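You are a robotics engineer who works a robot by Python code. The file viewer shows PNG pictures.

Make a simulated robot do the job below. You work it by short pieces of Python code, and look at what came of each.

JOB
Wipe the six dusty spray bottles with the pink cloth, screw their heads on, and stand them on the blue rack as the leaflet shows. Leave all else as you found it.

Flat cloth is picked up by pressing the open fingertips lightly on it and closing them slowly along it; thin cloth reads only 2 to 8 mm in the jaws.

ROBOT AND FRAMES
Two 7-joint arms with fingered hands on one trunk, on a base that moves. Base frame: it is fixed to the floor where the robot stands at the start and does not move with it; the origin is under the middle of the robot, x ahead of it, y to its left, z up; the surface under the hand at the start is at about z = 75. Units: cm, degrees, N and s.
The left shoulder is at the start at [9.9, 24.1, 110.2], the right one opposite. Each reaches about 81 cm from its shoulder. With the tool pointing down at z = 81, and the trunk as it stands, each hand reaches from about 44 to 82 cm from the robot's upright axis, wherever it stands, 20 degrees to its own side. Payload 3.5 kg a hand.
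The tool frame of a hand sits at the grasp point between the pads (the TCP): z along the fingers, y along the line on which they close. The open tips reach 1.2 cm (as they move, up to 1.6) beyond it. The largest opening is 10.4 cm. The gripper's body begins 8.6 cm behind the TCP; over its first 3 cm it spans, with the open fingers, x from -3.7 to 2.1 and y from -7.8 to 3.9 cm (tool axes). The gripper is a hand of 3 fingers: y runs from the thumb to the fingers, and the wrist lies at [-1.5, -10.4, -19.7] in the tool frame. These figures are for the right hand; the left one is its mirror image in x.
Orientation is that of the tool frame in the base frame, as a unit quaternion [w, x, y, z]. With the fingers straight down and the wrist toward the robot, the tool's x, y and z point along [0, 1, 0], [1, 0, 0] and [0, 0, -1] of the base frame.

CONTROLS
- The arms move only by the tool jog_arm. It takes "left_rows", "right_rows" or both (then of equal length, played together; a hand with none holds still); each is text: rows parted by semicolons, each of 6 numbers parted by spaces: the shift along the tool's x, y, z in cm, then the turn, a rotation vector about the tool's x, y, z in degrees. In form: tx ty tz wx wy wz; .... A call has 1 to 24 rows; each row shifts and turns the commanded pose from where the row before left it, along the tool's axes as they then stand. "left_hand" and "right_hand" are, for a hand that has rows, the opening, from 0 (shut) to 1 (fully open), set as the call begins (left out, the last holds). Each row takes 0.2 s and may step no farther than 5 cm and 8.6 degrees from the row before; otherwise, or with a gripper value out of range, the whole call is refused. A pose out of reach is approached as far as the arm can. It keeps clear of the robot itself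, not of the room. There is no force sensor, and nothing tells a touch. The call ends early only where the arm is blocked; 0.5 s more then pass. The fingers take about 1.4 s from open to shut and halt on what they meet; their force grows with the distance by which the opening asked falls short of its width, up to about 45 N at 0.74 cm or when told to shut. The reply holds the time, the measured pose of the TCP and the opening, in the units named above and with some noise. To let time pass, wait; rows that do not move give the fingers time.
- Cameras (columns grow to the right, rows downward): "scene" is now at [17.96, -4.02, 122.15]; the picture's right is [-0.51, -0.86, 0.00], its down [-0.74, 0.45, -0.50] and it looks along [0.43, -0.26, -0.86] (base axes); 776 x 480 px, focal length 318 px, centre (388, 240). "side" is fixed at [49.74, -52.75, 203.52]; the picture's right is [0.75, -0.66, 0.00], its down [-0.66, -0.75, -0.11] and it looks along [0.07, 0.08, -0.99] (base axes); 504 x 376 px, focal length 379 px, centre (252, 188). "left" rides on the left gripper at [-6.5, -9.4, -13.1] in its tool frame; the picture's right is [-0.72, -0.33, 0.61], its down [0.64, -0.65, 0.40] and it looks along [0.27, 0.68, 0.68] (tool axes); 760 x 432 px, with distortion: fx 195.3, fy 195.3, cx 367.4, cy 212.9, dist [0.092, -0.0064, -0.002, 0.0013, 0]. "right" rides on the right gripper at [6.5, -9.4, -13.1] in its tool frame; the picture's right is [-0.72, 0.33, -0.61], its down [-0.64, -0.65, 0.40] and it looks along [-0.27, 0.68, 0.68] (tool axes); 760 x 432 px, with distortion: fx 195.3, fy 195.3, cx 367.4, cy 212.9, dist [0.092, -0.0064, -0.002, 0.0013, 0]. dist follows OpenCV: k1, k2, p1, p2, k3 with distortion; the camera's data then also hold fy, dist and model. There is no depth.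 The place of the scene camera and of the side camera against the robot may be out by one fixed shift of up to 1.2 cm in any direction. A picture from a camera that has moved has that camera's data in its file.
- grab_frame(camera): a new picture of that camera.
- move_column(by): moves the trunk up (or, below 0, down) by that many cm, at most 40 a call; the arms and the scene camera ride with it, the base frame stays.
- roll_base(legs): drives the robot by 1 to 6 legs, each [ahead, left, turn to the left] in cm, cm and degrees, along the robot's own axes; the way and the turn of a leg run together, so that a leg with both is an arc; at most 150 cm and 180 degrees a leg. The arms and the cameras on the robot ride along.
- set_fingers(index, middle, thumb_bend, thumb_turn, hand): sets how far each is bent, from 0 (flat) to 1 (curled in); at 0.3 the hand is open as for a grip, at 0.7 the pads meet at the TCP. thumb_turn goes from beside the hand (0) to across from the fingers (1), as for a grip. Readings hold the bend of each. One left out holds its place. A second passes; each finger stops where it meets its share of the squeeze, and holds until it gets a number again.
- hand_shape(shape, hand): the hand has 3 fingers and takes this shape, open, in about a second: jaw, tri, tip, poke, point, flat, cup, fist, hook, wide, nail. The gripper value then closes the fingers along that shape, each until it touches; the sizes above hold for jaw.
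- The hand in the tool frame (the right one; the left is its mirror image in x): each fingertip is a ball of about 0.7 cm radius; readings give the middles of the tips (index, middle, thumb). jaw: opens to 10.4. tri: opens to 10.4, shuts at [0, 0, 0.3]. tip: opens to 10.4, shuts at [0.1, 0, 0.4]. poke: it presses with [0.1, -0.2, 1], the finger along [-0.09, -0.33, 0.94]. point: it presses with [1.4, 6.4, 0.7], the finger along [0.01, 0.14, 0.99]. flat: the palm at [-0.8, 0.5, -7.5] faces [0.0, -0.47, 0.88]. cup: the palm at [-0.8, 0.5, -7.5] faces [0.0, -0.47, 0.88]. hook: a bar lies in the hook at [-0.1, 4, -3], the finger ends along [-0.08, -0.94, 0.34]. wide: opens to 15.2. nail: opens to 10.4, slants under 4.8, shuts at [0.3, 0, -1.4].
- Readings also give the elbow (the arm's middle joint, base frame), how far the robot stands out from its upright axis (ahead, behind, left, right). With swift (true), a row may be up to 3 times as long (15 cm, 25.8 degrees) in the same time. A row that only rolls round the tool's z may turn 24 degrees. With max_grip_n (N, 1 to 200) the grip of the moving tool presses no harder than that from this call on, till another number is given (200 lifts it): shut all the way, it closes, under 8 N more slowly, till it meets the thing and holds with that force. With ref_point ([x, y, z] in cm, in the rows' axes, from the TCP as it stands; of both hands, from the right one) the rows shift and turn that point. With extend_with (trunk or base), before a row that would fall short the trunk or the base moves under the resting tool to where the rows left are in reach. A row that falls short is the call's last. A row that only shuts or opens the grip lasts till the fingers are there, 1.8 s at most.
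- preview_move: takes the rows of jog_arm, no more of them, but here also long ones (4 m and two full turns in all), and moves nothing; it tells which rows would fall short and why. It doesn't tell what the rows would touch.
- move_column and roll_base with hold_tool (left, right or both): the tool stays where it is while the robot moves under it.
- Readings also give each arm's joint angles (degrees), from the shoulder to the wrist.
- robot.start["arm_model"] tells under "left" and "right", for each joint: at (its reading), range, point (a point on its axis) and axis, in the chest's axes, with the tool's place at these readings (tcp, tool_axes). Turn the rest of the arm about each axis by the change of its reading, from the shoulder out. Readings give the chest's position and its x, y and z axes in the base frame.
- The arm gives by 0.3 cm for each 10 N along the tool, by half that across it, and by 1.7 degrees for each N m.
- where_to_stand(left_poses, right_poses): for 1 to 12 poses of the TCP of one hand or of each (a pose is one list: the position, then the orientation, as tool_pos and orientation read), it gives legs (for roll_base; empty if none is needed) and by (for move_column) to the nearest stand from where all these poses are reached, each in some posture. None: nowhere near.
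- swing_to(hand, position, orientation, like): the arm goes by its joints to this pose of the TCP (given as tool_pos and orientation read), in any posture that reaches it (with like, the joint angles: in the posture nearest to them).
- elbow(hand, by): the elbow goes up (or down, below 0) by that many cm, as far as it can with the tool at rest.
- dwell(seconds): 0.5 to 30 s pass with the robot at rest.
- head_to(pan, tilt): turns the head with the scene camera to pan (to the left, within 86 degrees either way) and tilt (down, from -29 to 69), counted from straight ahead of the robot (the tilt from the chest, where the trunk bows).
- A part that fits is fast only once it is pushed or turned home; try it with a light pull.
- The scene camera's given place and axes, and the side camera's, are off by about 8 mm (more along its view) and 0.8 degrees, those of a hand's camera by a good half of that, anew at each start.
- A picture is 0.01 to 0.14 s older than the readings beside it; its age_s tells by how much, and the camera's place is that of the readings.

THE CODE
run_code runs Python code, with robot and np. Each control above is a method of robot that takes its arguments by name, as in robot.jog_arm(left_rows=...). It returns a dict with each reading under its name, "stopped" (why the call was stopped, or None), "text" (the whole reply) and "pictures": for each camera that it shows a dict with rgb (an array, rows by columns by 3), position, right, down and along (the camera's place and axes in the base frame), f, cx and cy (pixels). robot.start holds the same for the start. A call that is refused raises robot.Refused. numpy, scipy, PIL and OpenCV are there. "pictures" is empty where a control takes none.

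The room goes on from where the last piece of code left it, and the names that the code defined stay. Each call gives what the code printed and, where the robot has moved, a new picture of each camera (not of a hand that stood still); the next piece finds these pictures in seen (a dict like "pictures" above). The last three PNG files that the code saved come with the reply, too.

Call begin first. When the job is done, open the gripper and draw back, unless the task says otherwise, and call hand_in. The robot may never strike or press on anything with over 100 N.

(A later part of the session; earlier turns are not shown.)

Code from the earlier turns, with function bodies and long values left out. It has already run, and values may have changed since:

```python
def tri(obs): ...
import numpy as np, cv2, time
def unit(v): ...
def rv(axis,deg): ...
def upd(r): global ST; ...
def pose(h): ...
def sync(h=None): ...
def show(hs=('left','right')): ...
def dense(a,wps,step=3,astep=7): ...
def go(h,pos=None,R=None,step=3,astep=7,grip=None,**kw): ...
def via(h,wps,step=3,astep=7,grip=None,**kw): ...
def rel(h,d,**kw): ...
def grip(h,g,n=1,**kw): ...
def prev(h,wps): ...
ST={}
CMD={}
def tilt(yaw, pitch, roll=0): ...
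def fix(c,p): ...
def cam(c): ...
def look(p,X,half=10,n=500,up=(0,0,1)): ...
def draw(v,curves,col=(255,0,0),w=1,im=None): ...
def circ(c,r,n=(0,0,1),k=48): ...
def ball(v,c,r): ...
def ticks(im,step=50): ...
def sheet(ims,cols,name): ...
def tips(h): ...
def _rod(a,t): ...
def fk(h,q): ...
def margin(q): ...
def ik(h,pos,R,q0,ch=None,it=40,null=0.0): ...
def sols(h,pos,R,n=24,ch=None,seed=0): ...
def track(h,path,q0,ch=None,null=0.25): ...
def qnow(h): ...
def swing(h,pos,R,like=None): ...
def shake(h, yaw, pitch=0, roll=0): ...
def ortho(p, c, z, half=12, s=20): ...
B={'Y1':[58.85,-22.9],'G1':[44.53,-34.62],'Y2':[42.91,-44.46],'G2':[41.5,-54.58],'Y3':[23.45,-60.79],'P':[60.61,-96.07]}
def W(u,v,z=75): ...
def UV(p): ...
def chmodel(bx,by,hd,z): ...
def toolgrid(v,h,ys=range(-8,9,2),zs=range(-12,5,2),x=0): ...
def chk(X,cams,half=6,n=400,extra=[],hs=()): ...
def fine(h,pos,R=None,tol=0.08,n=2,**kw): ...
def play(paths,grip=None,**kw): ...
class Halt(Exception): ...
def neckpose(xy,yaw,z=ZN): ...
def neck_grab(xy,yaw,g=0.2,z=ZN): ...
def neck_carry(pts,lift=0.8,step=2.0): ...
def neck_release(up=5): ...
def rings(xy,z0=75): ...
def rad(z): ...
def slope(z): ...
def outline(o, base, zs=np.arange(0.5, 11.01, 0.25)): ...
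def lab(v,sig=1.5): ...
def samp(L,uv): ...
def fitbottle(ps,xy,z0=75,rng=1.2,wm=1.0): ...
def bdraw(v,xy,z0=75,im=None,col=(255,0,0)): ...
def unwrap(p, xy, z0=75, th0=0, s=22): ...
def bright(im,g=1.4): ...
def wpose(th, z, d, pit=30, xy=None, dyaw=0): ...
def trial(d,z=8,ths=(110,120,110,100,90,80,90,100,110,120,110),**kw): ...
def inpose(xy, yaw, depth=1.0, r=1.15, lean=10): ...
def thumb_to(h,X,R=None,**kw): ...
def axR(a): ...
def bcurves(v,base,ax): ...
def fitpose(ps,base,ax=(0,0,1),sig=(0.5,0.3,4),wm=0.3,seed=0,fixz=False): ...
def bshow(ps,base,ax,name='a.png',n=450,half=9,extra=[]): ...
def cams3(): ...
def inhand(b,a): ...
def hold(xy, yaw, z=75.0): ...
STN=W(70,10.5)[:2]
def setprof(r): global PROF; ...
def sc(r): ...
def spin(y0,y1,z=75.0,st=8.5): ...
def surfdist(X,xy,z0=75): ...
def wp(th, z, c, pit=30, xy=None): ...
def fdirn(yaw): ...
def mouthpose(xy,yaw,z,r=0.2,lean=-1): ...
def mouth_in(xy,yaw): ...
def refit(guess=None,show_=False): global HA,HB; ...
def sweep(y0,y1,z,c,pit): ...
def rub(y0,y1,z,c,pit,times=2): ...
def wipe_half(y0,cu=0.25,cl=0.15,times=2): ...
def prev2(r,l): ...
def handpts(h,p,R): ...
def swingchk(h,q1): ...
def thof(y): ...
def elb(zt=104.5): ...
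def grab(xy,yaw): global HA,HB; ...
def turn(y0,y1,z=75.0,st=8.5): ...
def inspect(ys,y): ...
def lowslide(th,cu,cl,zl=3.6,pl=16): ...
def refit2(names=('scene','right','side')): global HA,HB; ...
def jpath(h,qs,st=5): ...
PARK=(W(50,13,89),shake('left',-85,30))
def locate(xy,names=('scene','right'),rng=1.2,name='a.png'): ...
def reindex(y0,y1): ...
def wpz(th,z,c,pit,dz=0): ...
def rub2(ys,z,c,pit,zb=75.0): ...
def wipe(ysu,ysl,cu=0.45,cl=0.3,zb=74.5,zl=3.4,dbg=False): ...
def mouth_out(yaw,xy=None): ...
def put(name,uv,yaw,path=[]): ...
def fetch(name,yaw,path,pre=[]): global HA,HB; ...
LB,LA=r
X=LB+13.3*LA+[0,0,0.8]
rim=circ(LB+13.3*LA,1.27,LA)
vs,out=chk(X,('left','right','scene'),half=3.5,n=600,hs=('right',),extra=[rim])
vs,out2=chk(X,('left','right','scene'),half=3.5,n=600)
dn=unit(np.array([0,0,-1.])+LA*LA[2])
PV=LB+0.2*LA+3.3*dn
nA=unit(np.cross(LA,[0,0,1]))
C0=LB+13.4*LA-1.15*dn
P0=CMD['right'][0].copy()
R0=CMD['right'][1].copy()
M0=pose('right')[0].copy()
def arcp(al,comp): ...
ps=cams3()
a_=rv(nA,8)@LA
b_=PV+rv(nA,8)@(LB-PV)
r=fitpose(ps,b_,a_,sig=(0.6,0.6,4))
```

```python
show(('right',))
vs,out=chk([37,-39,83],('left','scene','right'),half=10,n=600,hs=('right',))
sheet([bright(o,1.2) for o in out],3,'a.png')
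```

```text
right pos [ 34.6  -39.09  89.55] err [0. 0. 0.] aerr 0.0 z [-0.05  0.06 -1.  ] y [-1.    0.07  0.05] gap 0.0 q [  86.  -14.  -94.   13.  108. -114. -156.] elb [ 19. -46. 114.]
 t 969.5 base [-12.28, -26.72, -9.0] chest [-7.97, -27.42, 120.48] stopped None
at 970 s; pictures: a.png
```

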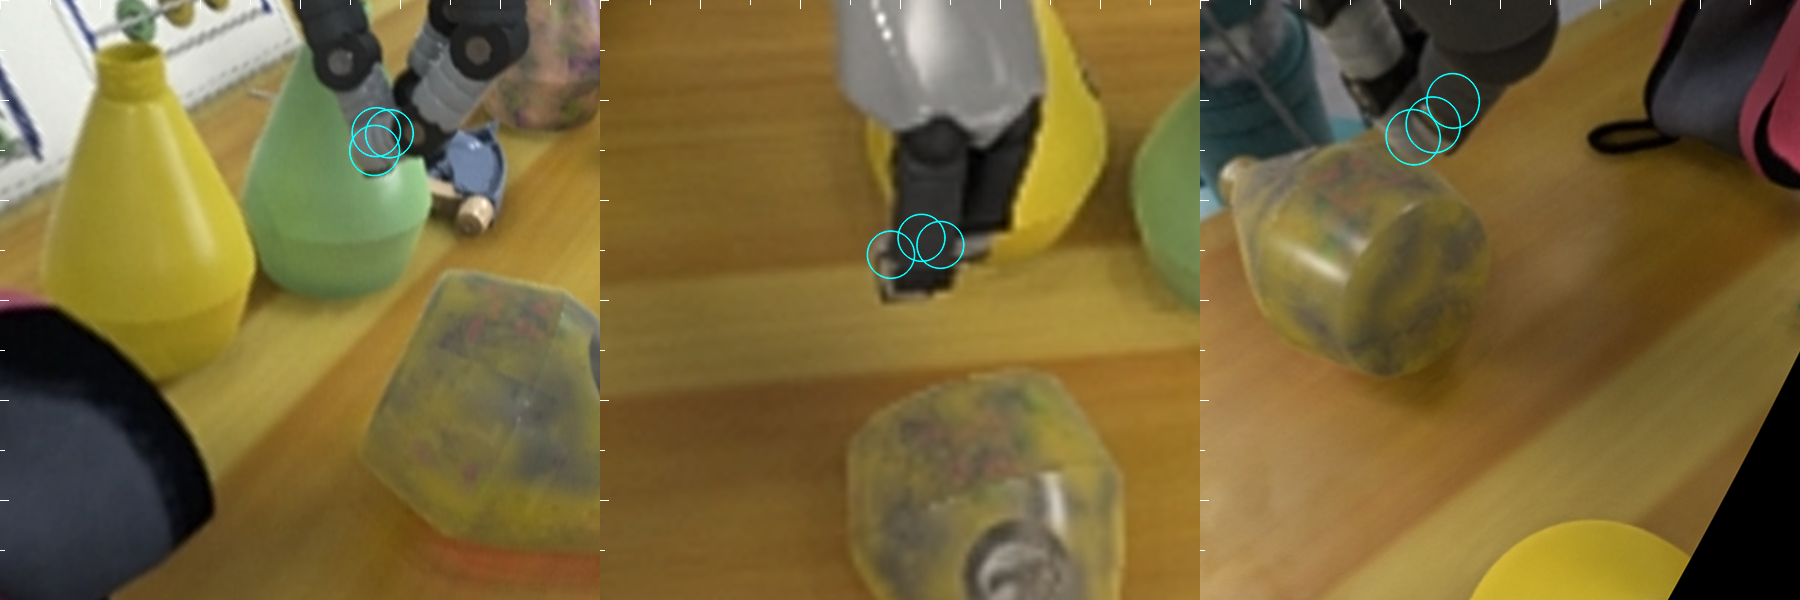

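```python
p1=cam('scene'); p2=cam('side'); p3=cam('scene')
sheet([look(p,[28,-41,79],16,500)['rgb'] for p in (p1,p2,p3)],3,'a.png')
```

```text
at 970 s; pictures: a.png
```

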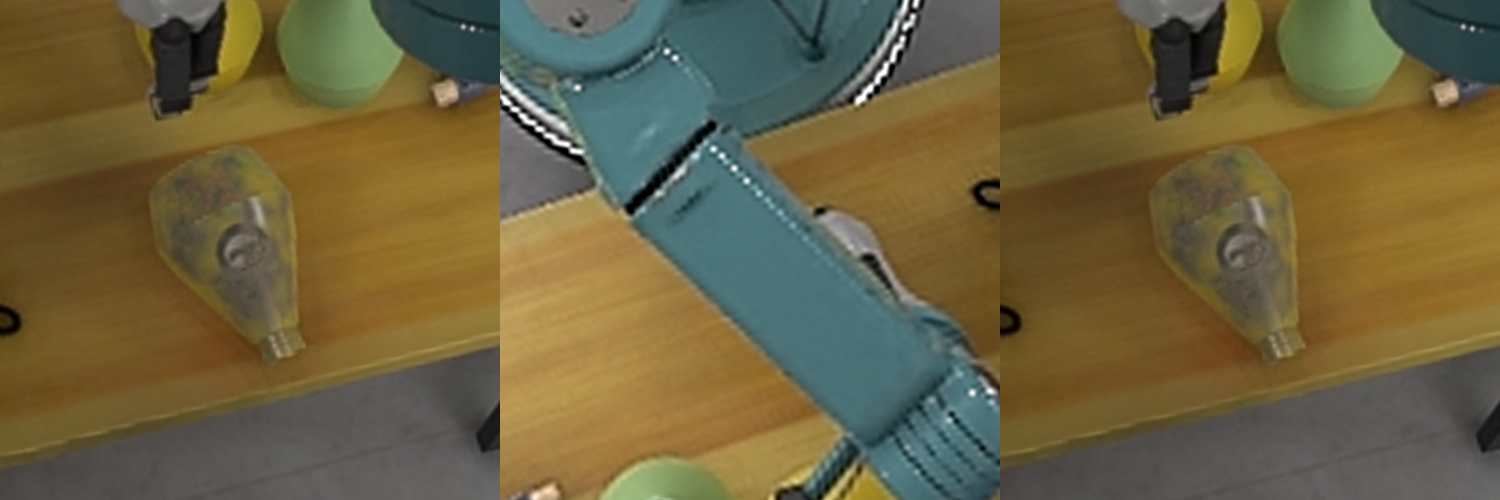

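```python
sync('right')
via('right',[(np.array([30,-39.5,91.]),tilt(172,0)),(np.array([30,-43,93.]),tilt(130,0)),(np.array([32,-47,95.]),tilt(90,0))],step=3,astep=8)
show()
vs,out=chk([27,-41,78],('left','scene','right','side'),half=10,n=600)
sheet([bright(o,1.2) for o in out],2,'a.png')
```

```text
left pos [ 36.6  -20.58  88.98] err [-0.11 -0.87 -0.02] aerr 0.4 z [ 0.08 -0.86 -0.5 ] y [ 1.    0.09 -0.  ] gap 0.0 q [  75.   61. -113.  117.  142.   30.    2.] elb [ 17.  18. 113.]
right pos [ 31.98 -47.18  95.02] err [-0.02 -0.18  0.02] aerr 0.4 z [-0.   -0.01 -1.  ] y [ 0.    1.   -0.01] gap 0.0 q [ 91.  43. -91.  93. 116. -62. -58.] elb [ 11. -74. 117.]
 t 973.1 base [-12.28, -26.72, -9.0] chest [-8.12, -27.49, 120.47] stopped None
at 973 s; pictures: scene, right, side, a.png
```

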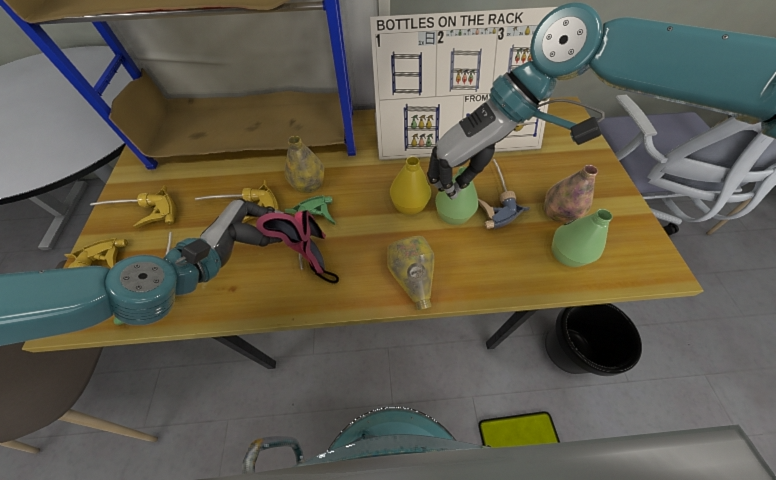

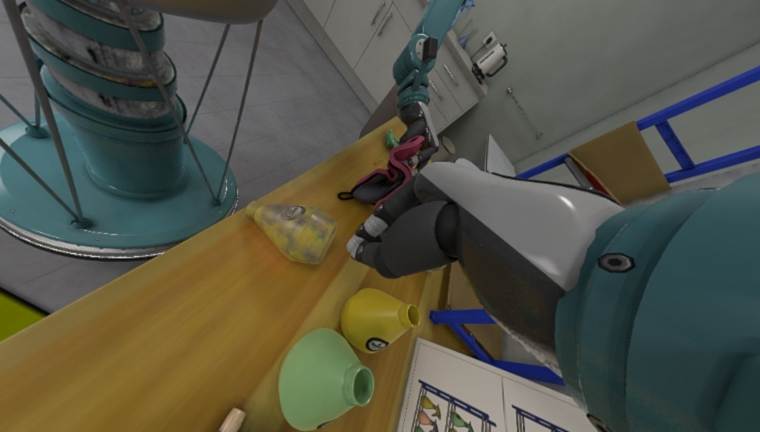

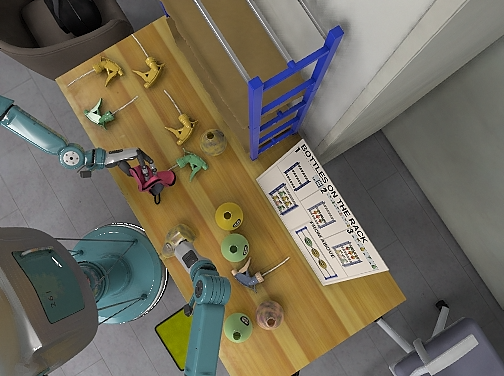

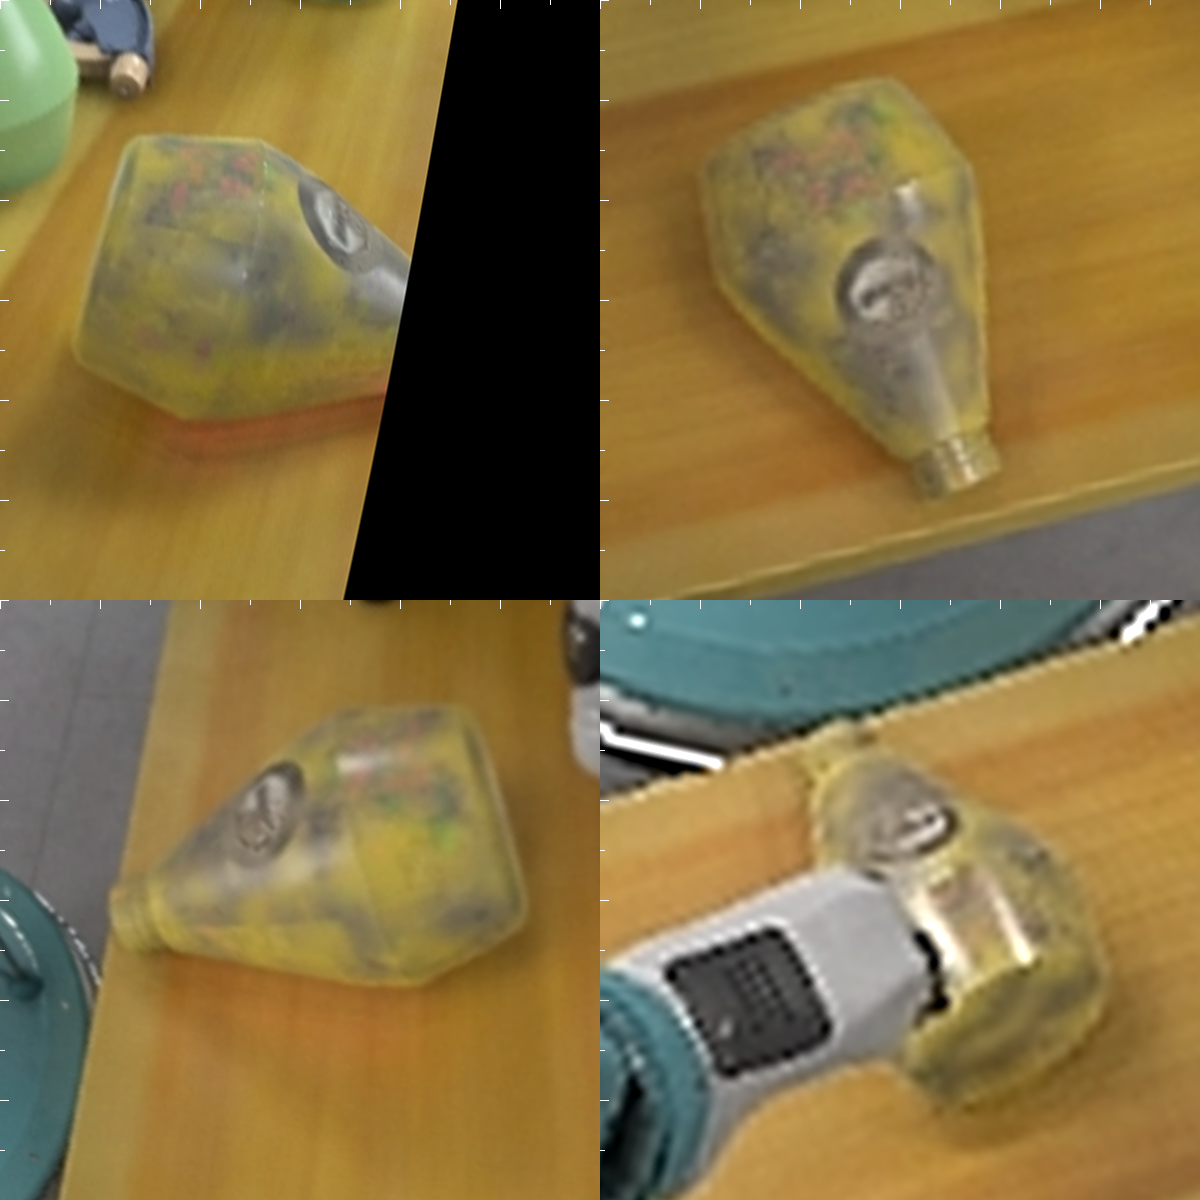

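```python
m,e=tri([(vs[1],362,482),(vs[2],122,320),(vs[3],232,140)]); print('mouth',m,e)
b,e=tri([(vs[0],108,245),(vs[2],490,215),(vs[3],400,440)]); print('base',b,e)
a=unit(m-b); print(a,np.linalg.norm(m-b))
ps=cams3()
r=fitpose(ps,m-13.3*a,a,sig=(0.6,0.6,4)); print(r,np.degrees(np.arccos(r[1][2])))
LB,LA=r
bshow(ps,r[0],r[1],half=10,n=550)
print(ST['arm_model']['right'])
print(shake('right',0,20))
```

```text
mouth [ 20.79 -40.45  76.38] [0.05 0.08 0.1 ]
base [ 33.04 -40.2   80.91] [0.13 0.26 0.28]
[-0.94 -0.02 -0.35] 13.0574540009237
(array([ 33.47, -40.01,  81.23]), array([-0.92, -0.02, -0.38])) 112.57843074916117
{'at': [-51.34, 47.05, 80.08, 139.6, 81.0, -72.55, 7.33], 'range': [[-66.0, 170.0], [-23.0, 147.0], [-147.0, 147.0], [2.0, 144.0], [-164.0, 164.0], [-115.0, 115.0], [-172.0, 172.0]], 'point': [[2.0, -17.35, 0.0], [2.0, -24.05, 0.0], [-2.81, -30.68, -3.85], [-12.12, -48.06, -11.93], [-4.16, -49.8, -7.32], [11.74, -47.48, 2.7], [15.94, -47.48, -0.86]], 'axis': [[0.0, -1.0, 0.0], [-0.6247, 0.0, 0.7808], [-0.532, -0.732, -0.4256], [-0.5169, -0.1173, 0.8479], [0.8398, 0.1226, 0.5289], [0.0831, -0.9917, 0.0978], [0.7637, 0.0003, -0.6456]], 'slides': [False, False, False, False, False, False, False], 'tcp': [26.29, -45.96, -14.23], 'tool_axes': [[-0.0008, 1.0, -0.0005], [0.9752, 0.0009, 0.2214], [0.2214, -0.0003, -0.9752]]}
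[[ 0.34  0.    0.94]
 [ 0.   -1.    0.  ]
 [ 0.94  0.   -0.34]]
at 973 s; pictures: a.png
```

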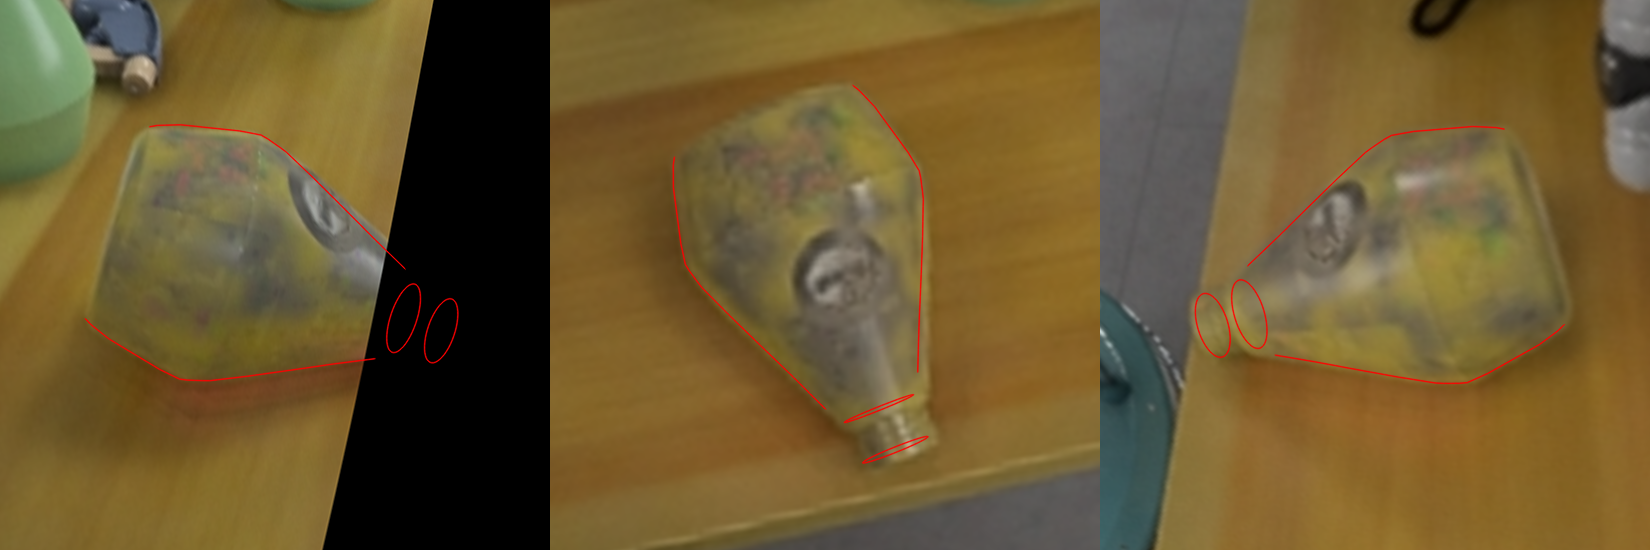

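```python
LA=unit([-0.938,-0.02,-0.347]); LBelly=np.array([29.1,-40.28,79.42])
def frame2(a_t,y_t,a_w,y_w):
    A=np.c_[a_t,y_t,np.cross(a_t,y_t)]; y_w=unit(y_w-a_w*(a_w@y_w)); Bm=np.c_[a_w,y_w,np.cross(a_w,y_w)]; return Bm@A.T
pit=24; AT=np.array([np.cos(np.radians(pit)),0,-np.sin(np.radians(pit))]); CT=np.array([-0.1,0,-0.4])
Rg=frame2(AT,np.array([0,1.,0]),LA,np.array([0,1.,0])); print(np.round(Rg,2))
pg=LBelly-Rg@CT
KP={'cam':np.array([6.5,-9.4,-13.1]),'wrist':np.array([-1.5,-10.4,-19.7]),'mouth':CT+9*AT,'base':CT-4.3*AT}
for psi in (45,70,90):
    Rf=shake('right',psi,pit); pf=np.array([*STN,79.3])-Rf@CT
    wps=[(pg-8*Rg[:,2],Rg),(pg,Rg),(pg+[0,0,6],Rg),(pf+[0,0,6],Rf),(pf,Rf)]
    path=dense(CMD['right'],wps,3,8)
    Q,E=track('right',path,qnow('right'))
    print(psi,len(path),E.max()); print(np.round(Q[::4])); print(np.round(Q[-1]))
    for k,v in KP.items(): print(k,np.round(min([(p+R@v)[2] for p,R in path]),1),np.round(path[-1][0]+path[-1][1]@v,1))
    print(prev('right',wps))
```

```text
[[-0.72 -0.02  0.7 ]
 [-0.02  1.    0.01]
 [-0.7  -0.01 -0.72]]
45 33 0.0026087240217888834
[[ 89.  47. -93. 103. 107. -52. -54.]
 [ 67.  54. -95. 130.  31. -33. -17.]
 [ 55.  46. -92. 112.  12. -23. -15.]
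 [ 54.  50. -84. 120.  17. -25.  -5.]
 [ 31.  47. -62. 118.  11. -19.  16.]
 [ 11.  37. -41. 116.   7. -17.  31.]
 [ -3.  20. -27. 115.   6. -19.  43.]
 [-11.   2. -18. 115.   1. -23.  57.]
 [-11.  -4. -16. 103. -10. -15.  77.]]
[-11.  -4. -16. 103. -10. -15.  77.]
cam 84.0 [ 18.2 -38.7  90.5]
wrist 85.9 [ 10.9 -44.6  85.9]
mouth 76.3 [ 31.1 -39.1  88.3]
base 75.0 [ 31.1 -39.1  75. ]
every row is in reach
right fingertips at the last pose, as now bent (base frame): [[32.0, -38.7, 79.5], [31.6, -39.3, 78.0], [31.5, -38.9, 79.0]]
70 31 0.0019393156020095954
[[ 89.  47. -93. 103. 107. -52. -54.]
 [ 67.  54. -95. 130.  31. -33. -17.]
 [ 55.  46. -92. 112.  12. -23. -15.]
 [ 58.  50. -87. 120.  24. -25.  -7.]
 [ 47.  50. -75. 115.  30. -18.  11.]
 [ 32.  47. -60. 112.  34. -15.  29.]
 [ 17.  39. -43. 110.  35. -17.  45.]
 [  4.  26. -29. 111.  34. -24.  61.]]
[  7.  27. -36.  98.  38. -11.  58.]
cam 84.0 [ 19.3 -44.2  90.5]
wrist 85.9 [ 15.1 -52.6  85.9]
mouth 76.3 [ 31.1 -39.1  88.3]
base 75.0 [ 31.1 -39.1  75. ]
every row is in reach
right fingertips at the last pose, as now bent (base frame): [[31.7, -38.5, 79.5], [31.6, -39.1, 78.0], [31.4, -38.8, 79.0]]
90 30 0.009729676440503562
[[  89.   47.  -93.  103.  107.  -52.  -54.]
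 [  67.   54.  -95.  130.   31.  -33.  -17.]
 [  55.   46.  -92.  112.   12.  -23.  -15.]
 [  63.   49.  -91.  119.   30.  -26.   -9.]
 [  62.   50.  -89.  112.   50.  -16.    1.]
 [  67.   50.  -96.  106.   77.   -4.    6.]
 [  75.   47. -113.  101.   77.   13.   41.]
 [  66.   44. -111.   93.   73.   19.   63.]]
[  64.   40. -112.   86.   68.   23.   68.]
cam 84.0 [ 21.7 -48.   90.5]
wrist 85.9 [ 20.7 -57.3  85.9]
mouth 76.3 [ 31.1 -39.1  88.3]
base 75.0 [ 31.1 -39.1  75. ]
every row is in reach
right fingertips at the last pose, as now bent (base frame): [[31.4, -38.3, 79.5], [31.5, -39.0, 78.0], [31.2, -38.8, 79.0]]
at 973 s; pictures: scene, side
```

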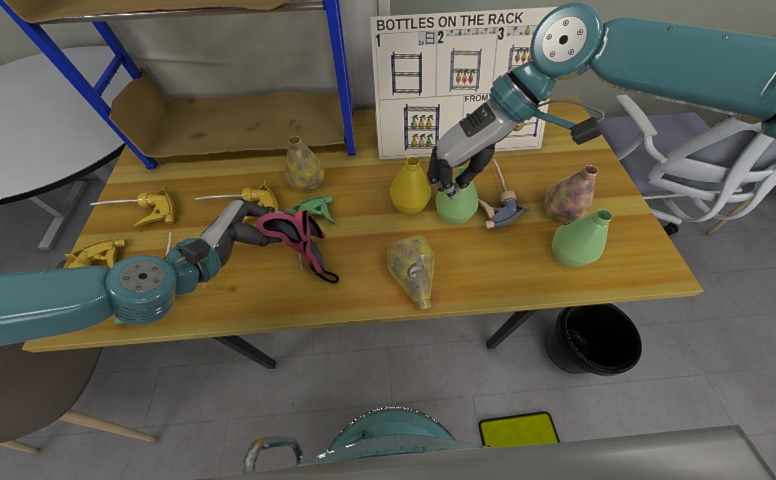

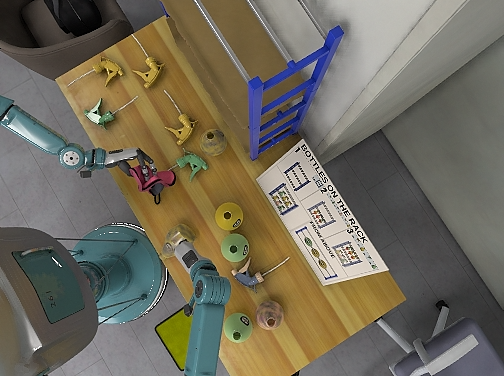

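```python
sync('left')
go('left',CMD['left'][0]+[0,5,2])
upd(robot.hand_shape(shape='wide',hand='right')); print(ST['right_fingertips'],ST['right_finger_gap'])
via('right',[(pg-9*Rg[:,2]+[0,0,3],Rg),(pg-5*Rg[:,2],Rg)],step=3,astep=8,grip=0.82)
fine('right',pg-5*Rg[:,2],Rg)
show(); print(ST['right_fingertips'],ST['right_finger_gap'])
ps=cams3(); bshow(ps,LBelly-4.3*LA,LA,half=10,n=550)
```

```text
[[0.71, 8.1, -1.27], [-1.11, 8.07, -1.19], [-0.13, -7.99, -1.16]] 14.75
left pos [ 36.85 -15.52  90.73] err [ 0.25  0.06 -0.25] aerr 0.0 z [ 0.08 -0.86 -0.5 ] y [ 1.    0.09 -0.  ] gap 0.0 q [  75.   71. -110.  119.  136.   21.    6.] elb [ 13.  22. 115.]
right pos [ 25.82 -40.37  82.64] err [ 0.   -0.16 -0.03] aerr 0.2 z [ 0.7   0.01 -0.72] y [-0.02  1.   -0.01] gap 12.43 q [ 56.  51. -94. 125.   9. -30. -11.] elb [  2. -76. 106.]
 t 978.9 base [-12.28, -26.71, -9.0] chest [-8.12, -27.48, 120.5] stopped None
[[0.57, 6.95, -0.32], [-1.11, 6.97, -0.18], [0.02, -7.02, -0.42]] 12.43
at 979 s; pictures: scene, right, left, side, a.png
```

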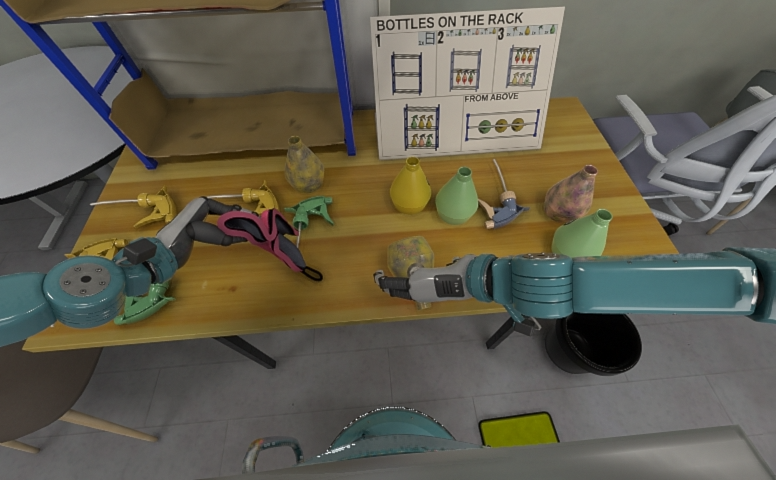

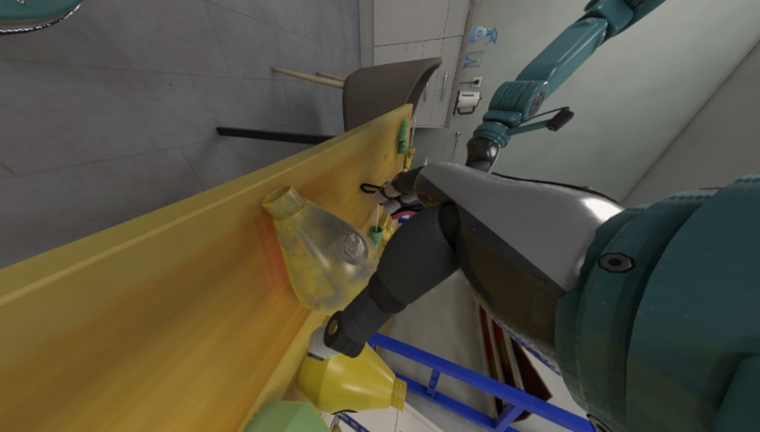

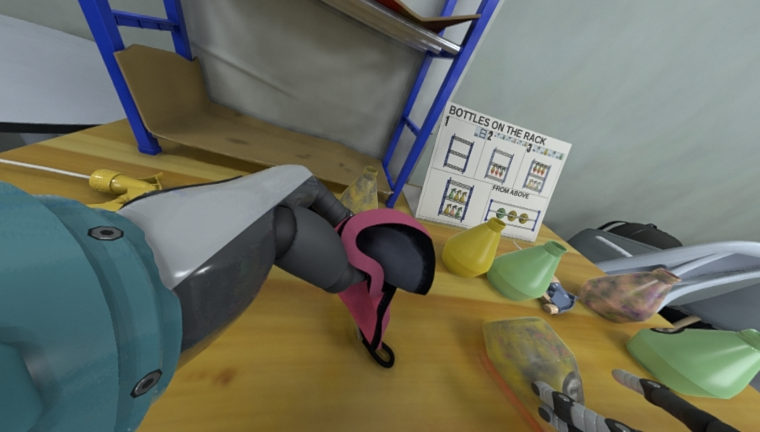

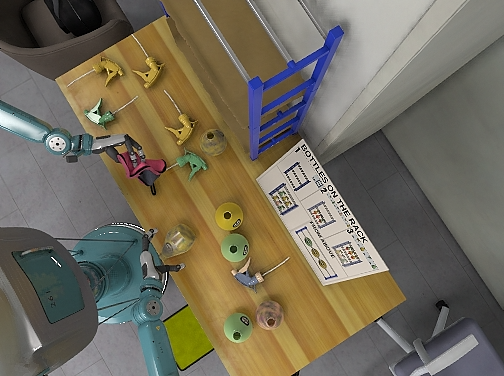

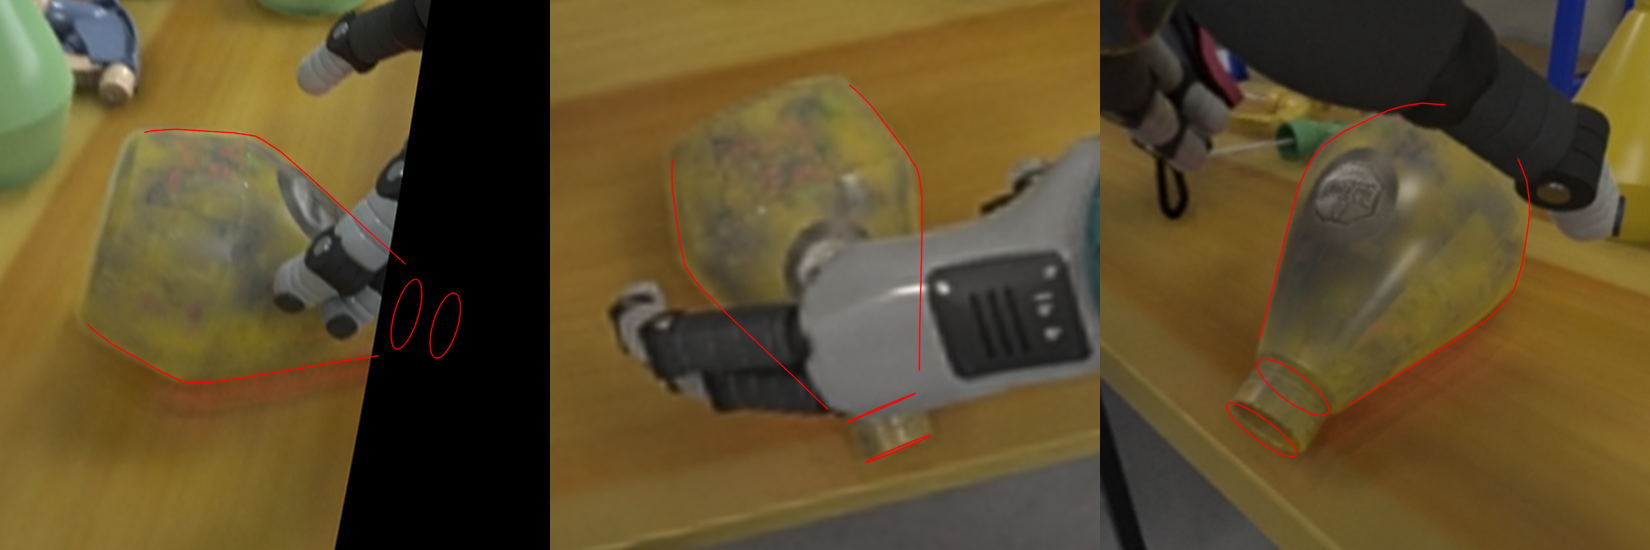

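```python
LBelly=LBelly+[0.2,0.15,0]; pg=LBelly-Rg@CT
fine('right',pg,Rg,step=1.5)
grip('right',0.0,max_grip_n=8)
show(('right',)); print(ST['right_fingertips'],ST['right_finger_gap'])
ps=cams3(); bshow(ps,LBelly-4.3*LA,LA,half=10,n=550)
```

```text
right pos [ 29.41 -40.26  78.94] err [ 0.08 -0.29 -0.  ] aerr 0.2 z [ 0.7   0.01 -0.72] y [-0.02  1.   -0.01] gap 8.68 q [ 56.  45. -94. 112.  10. -23. -12.] elb [  4. -74. 105.]
 t 983.2 base [-12.28, -26.71, -9.0] chest [-8.12, -27.48, 120.5] stopped None
[[0.61, 4.73, 0.37], [-1.13, 4.73, 0.36], [0.0, -5.09, 0.41]] 8.68
at 983 s; pictures: scene, right, side, a.png
```

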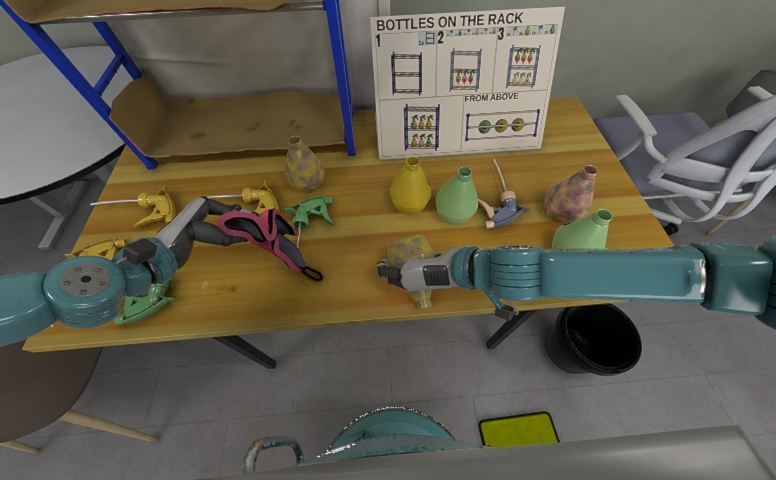

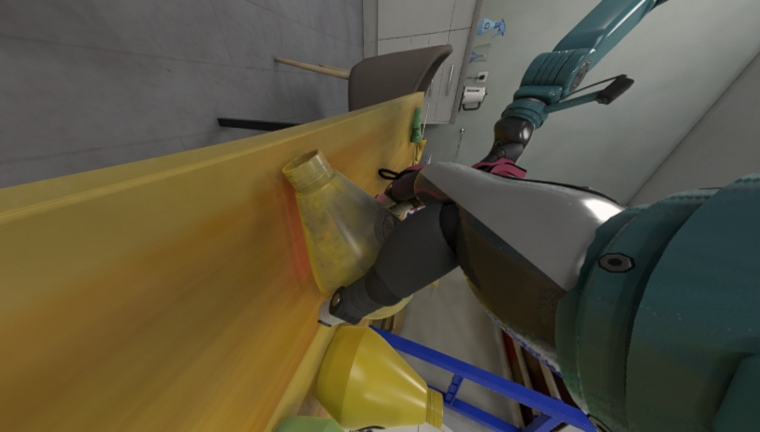

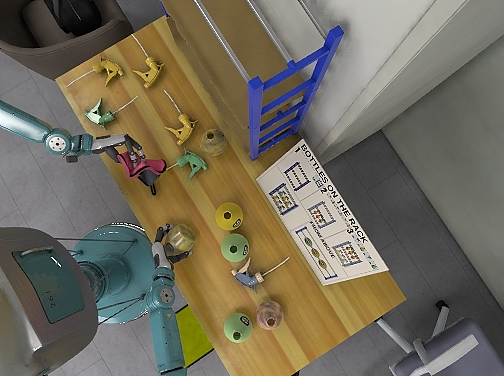

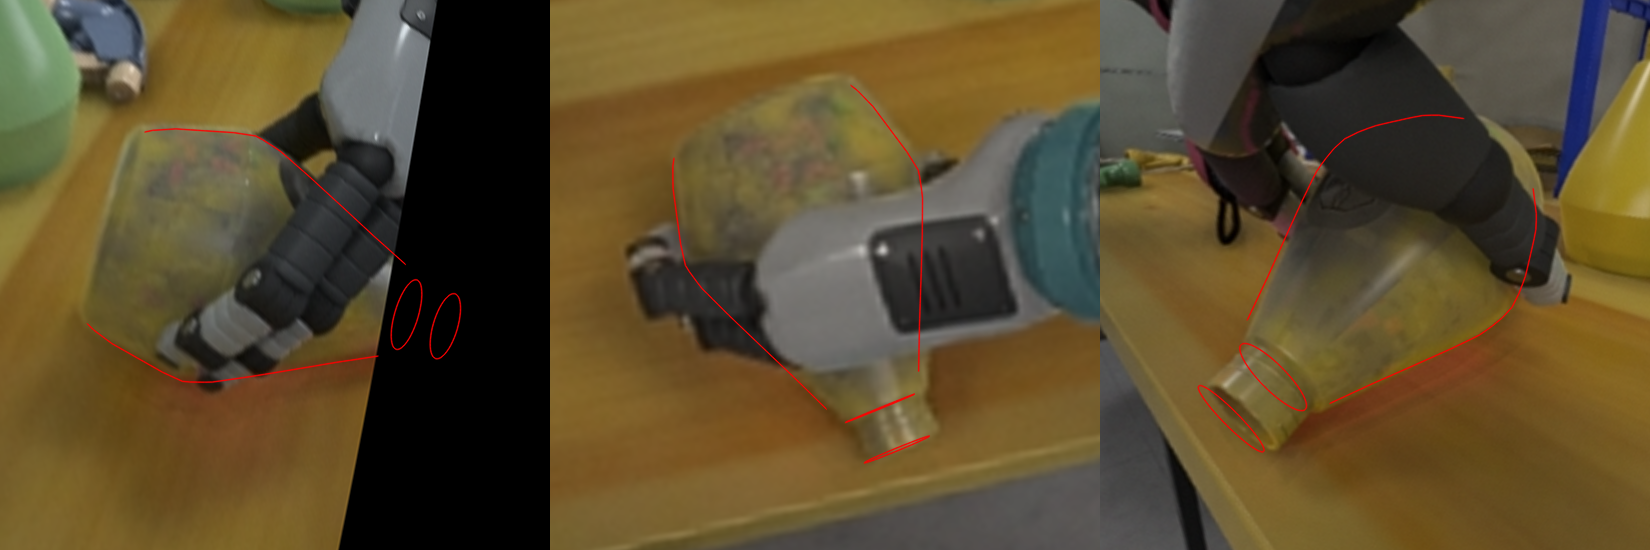

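```python
Rf=shake('right',70,pit); pf=np.array([*STN,79.3])-Rf@CT
via('right',[(pg+[0.5,0,1.5],Rg),(pg+[1.5,0,4],Rg)],step=1.0)
print(ST['right_finger_gap'])
if ST['right_finger_gap']>8:
    via('right',[(pf+[0,0,4],Rf),(pf+[0,0,1.5],Rf)],step=2,astep=7)
show(('right',)); print(ST['right_fingertips'],ST['right_finger_gap'])
p,R=pose('right'); ps=cams3(); r=fitpose(ps,p+R@(CT-4.3*AT),R@AT,sig=(0.6,0.6,5)); print(r); bshow(ps,*r,half=10,n=550)
```

```text
8.37
right pos [ 31.36 -38.78  80.51] err [ 0.08 -0.08 -0.22] aerr 0.2 z [ 0.31  0.86 -0.4 ] y [ 0.94 -0.34 -0.  ] gap 8.47 q [  6.  27. -34. 100.  40. -14.  56.] elb [-10. -64.  92.]
 t 989.8 base [-12.28, -26.72, -9.0] chest [-7.99, -27.43, 120.6] stopped None
[[0.52, 4.58, 0.43], [-1.13, 4.73, 0.36], [0.04, -5.08, 0.35]] 8.47
(array([ 31.12, -39.13,  76.05]), array([-0.02, -0.01,  1.  ]))
at 990 s; pictures: scene, right, side, a.png
```

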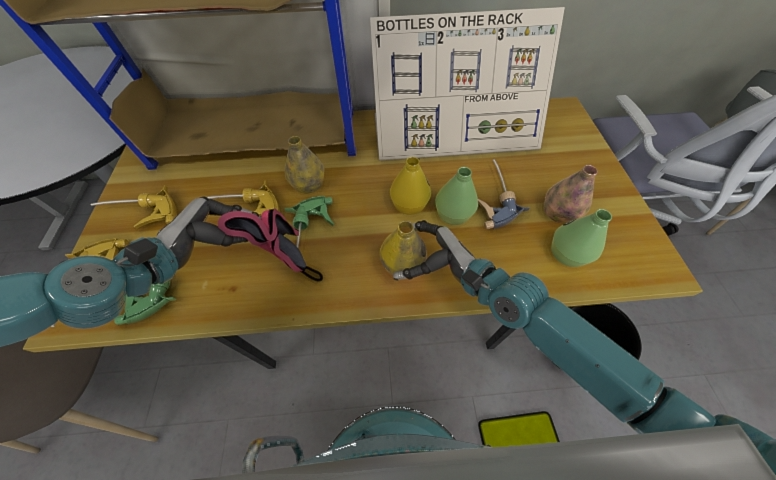

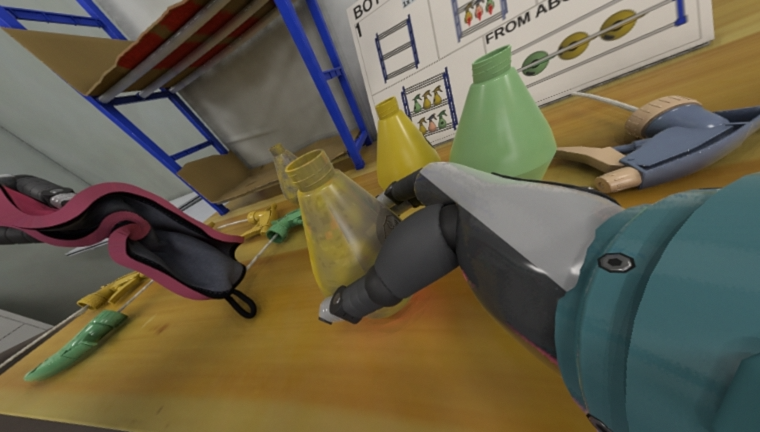

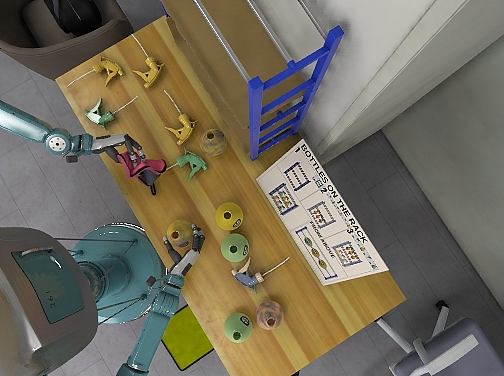

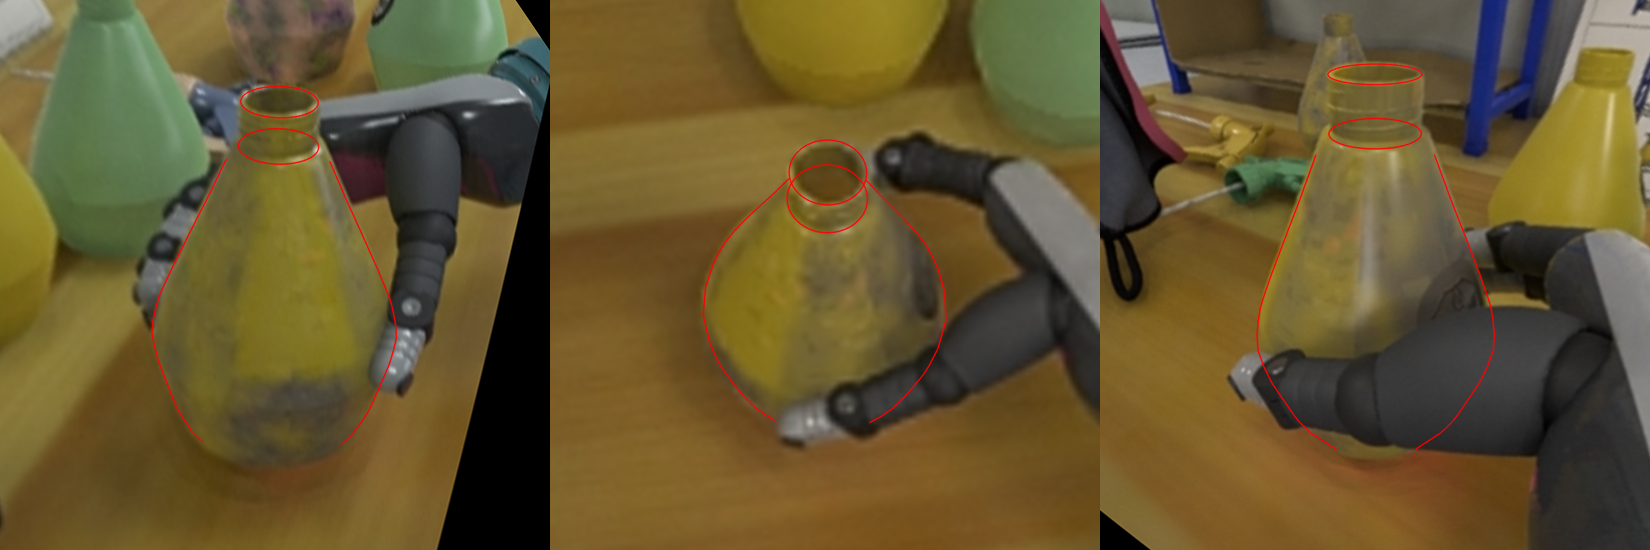

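```python
RV=[cam('right'),cam('left'),cam('scene')]
rel('right',[0,0,-1.1],step=0.5)
grip('right',0.85)
p,R=CMD['right']
via('right',[(p-3*R[:,2]+[0,0,1],R),(p-7*R[:,2]+[0,0,8],R),(np.array([29,-44,94.]),tilt(40,20))],step=2.5,astep=8)
upd(robot.hand_shape(shape='jaw',hand='right'))
via('right',[mouthpose(STN,0,92.5)],grip=0.085)
elb(); show()
xy=locate(STN,names=('scene','right','left'))
f=locate([46,-45],names=('side','left','right'),rng=2,name='b.png'); B['Y2']=list(f)
```

```text
left pos [ 36.85 -15.53  90.73] err [ 0.25  0.05 -0.25] aerr 0.0 z [ 0.08 -0.86 -0.5 ] y [ 1.    0.09 -0.  ] gap 0.0 q [  75.   71. -110.  118.  136.   21.    6.] elb [ 13.  21. 115.]
right pos [ 32.49 -39.26  92.62] err [-0.06 -0.16 -0.11] aerr 0.3 z [-0.02 -0.   -1.  ] y [ 1.   -0.   -0.02] gap 0.97 q [  51.   19.  -55.  118.   21. -101.   54.] elb [ 10. -62. 100.]
 t 998.9 base [-12.28, -26.71, -9.0] chest [-8.0, -27.43, 120.6] stopped None
located [ 31.05 -39.2 ] [70.13 10.43] moved [-0.09 -0.12] views [array([ 0.02, -0.01]), array([ 0.02, -0.04]), array([-0.01,  0.08])]
located [ 46.46 -44.84] [73.32 26.52] moved [0.46 0.16] views [array([-0.01, -0.34]), array([0.05, 0.05]), array([-0.13,  0.08])]
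at 999 s; pictures: scene, right, side, a.png, b.png
```

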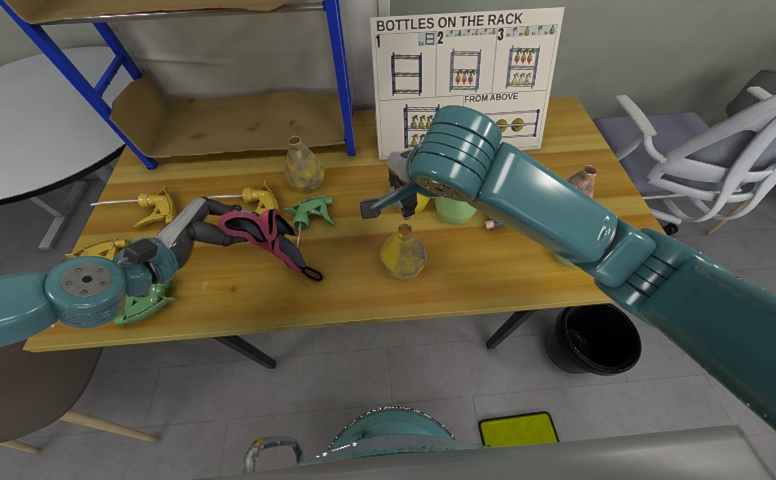

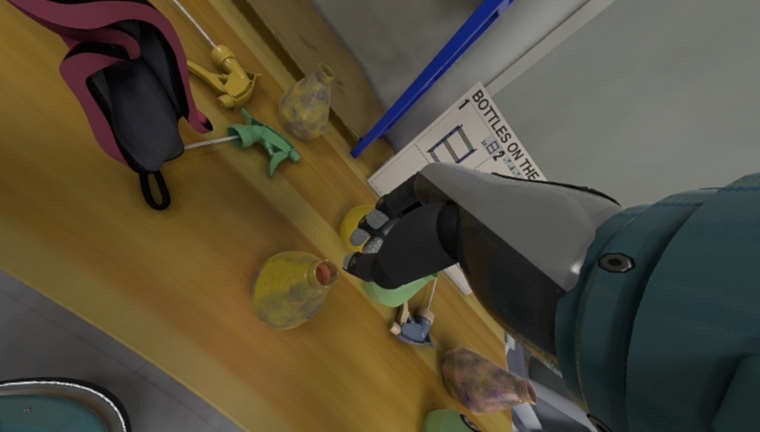

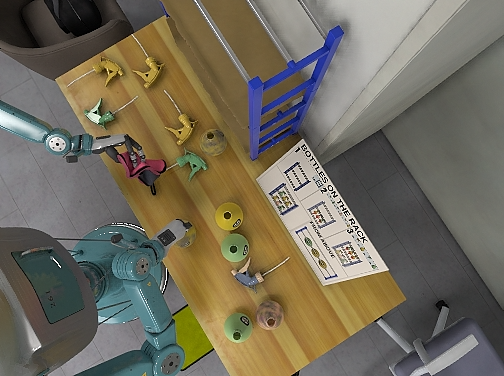

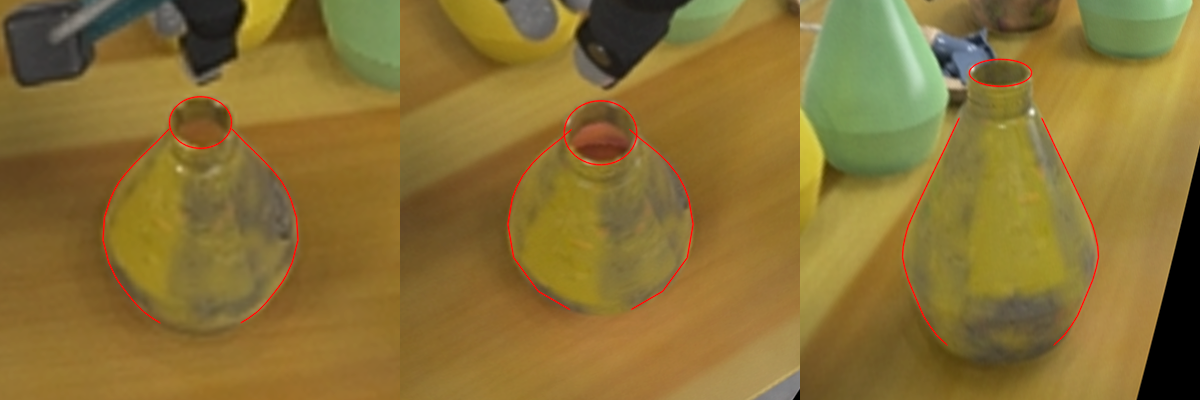

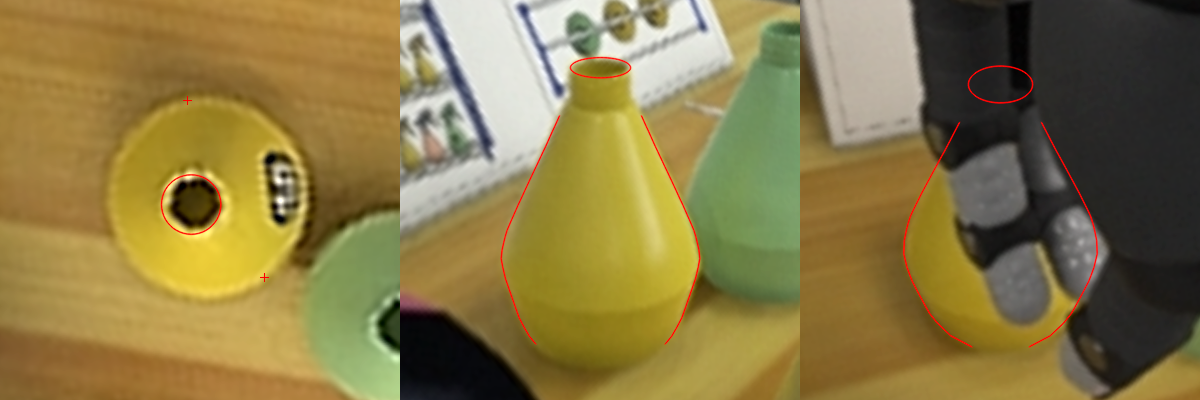

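```python
def pinch_ok(strict=False):
    t=np.array(ST['right_fingertips']); d=np.linalg.norm(t[2]-t[0]); d2=np.linalg.norm(t[2]-t[1])
    return d,d2
def pchk(tag=''):
    d,d2=pinch_ok(); e=pose('right')[0]-CMD['right'][0]; el=pose('left')[0]-CMD['left'][0]
    print(tag,'pinch %.2f %.2f'%(d,d2),'errR',e,'errL',el)
    if d<1.05: 
        raise Halt('pinch slipping')
def wipe2(ysu,ysl,cu=-0.3,cl=-0.4,zu=74.7,zb=74.5,zl=3.4):
    sync('left'); sync('right')
    y=(ysu or ysl)[0]; th=thof(y)
    play({'left':dense(CMD['left'],[wp(th,7.6,5,28)],3.5,8),'right':dense(CMD['right'],[hold(STN,y,75.1),hold(STN,y,zu)],3,8.4)})
    pchk('start')
    go('left',*wp(th,7.6,cu,28),step=1.5)
    def strokes(ys,z,c,pit,zz):
        for y0,y1 in zip(ys[:-1],ys[1:]):
            mid=[y0,(y0+y1)/2,y1] if abs(y1-y0)>100 else [y0,y1]
            for a,b in zip(mid[:-1],mid[1:]): rub2([a,b],z,c,pit,zz); pchk('y%d'%b)
        return ys[-1]
    if ysu: y=strokes(ysu,7.6,cu,28,zu); th=thof(y)
    if y<60: elb()
    if ysl:
        play({'left':dense(CMD['left'],lowslide(th,cu,cl,zl,18),1.7),'right':[hold(STN,y,zb)]})
        y=strokes(ysl,zl,cl,18,zb); th=thof(y)
    play({'left':dense(CMD['left'],[wp(th,5.5 if ysl else 8,3,22),wp((th+90)/2,9,8,30),PARK],3.5,8),'right':[CMD['right']]*2+[hold(STN,y,74.9)]})
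    if y<60: elb()
    return y
go('right',*mouthpose(xy,0,90.3),max_grip_n=15)
grab(xy,0); pchk()
y=wipe2([0,176],[],cu=-0.3)
refit(show_=True); show()
```

```text
in: thumb [ 0.36 -0.17 -1.25] gap 0.17 [[0.77, 0.44, 0.3], [-1.09, 0.51, 0.28], [-0.02, -0.73, 0.17]]
bottle [ 30.64 -39.56  75.11] [0.04 0.01 1.  ] in hand [-0.17 -1.47 12.55] [ 0.    0.02 -1.  ]
 pinch 1.42 1.64 errR [-0.03 -0.15  0.05] errL [ 0.25  0.06 -0.25]
start pinch 1.29 1.51 errR [-0.04  0.25  0.24] errL [-0.23  0.2   0.23]
y88 pinch 1.31 1.57 errR [0.29 0.   0.36] errL [-0.19  0.14  0.2 ]
y176 pinch 1.33 1.43 errR [ 0.17 -0.01  0.38] errL [-0.07  0.29  0.17]
bottle [ 31.8  -39.62  75.07] [-0.05  0.02  1.  ] in hand [ 0.53 -2.14 12.36] [-0.02  0.08 -1.  ]
left pos [ 36.49 -19.6   88.93] err [-0.22  0.11 -0.07] aerr 0.3 z [ 0.07 -0.86 -0.5 ] y [ 1.    0.08 -0.  ] gap 0.0 q [  73.   63. -110.  117.  141.   28.    1.] elb [ 16.  19. 113.]
right pos [ 30.05 -38.99  87.49] err [0.09 0.12 0.01] aerr 0.5 z [-0.03  0.   -1.  ] y [-1.    0.07  0.03] gap 0.06 q [  81.    3.  -89.   54.  105. -107. -131.] elb [ 19. -55. 112.]
 t 1013.8 base [-12.28, -26.72, -9.0] chest [-8.02, -27.42, 120.6] stopped None
at 1014 s; pictures: scene, right, left, side, a.png
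```

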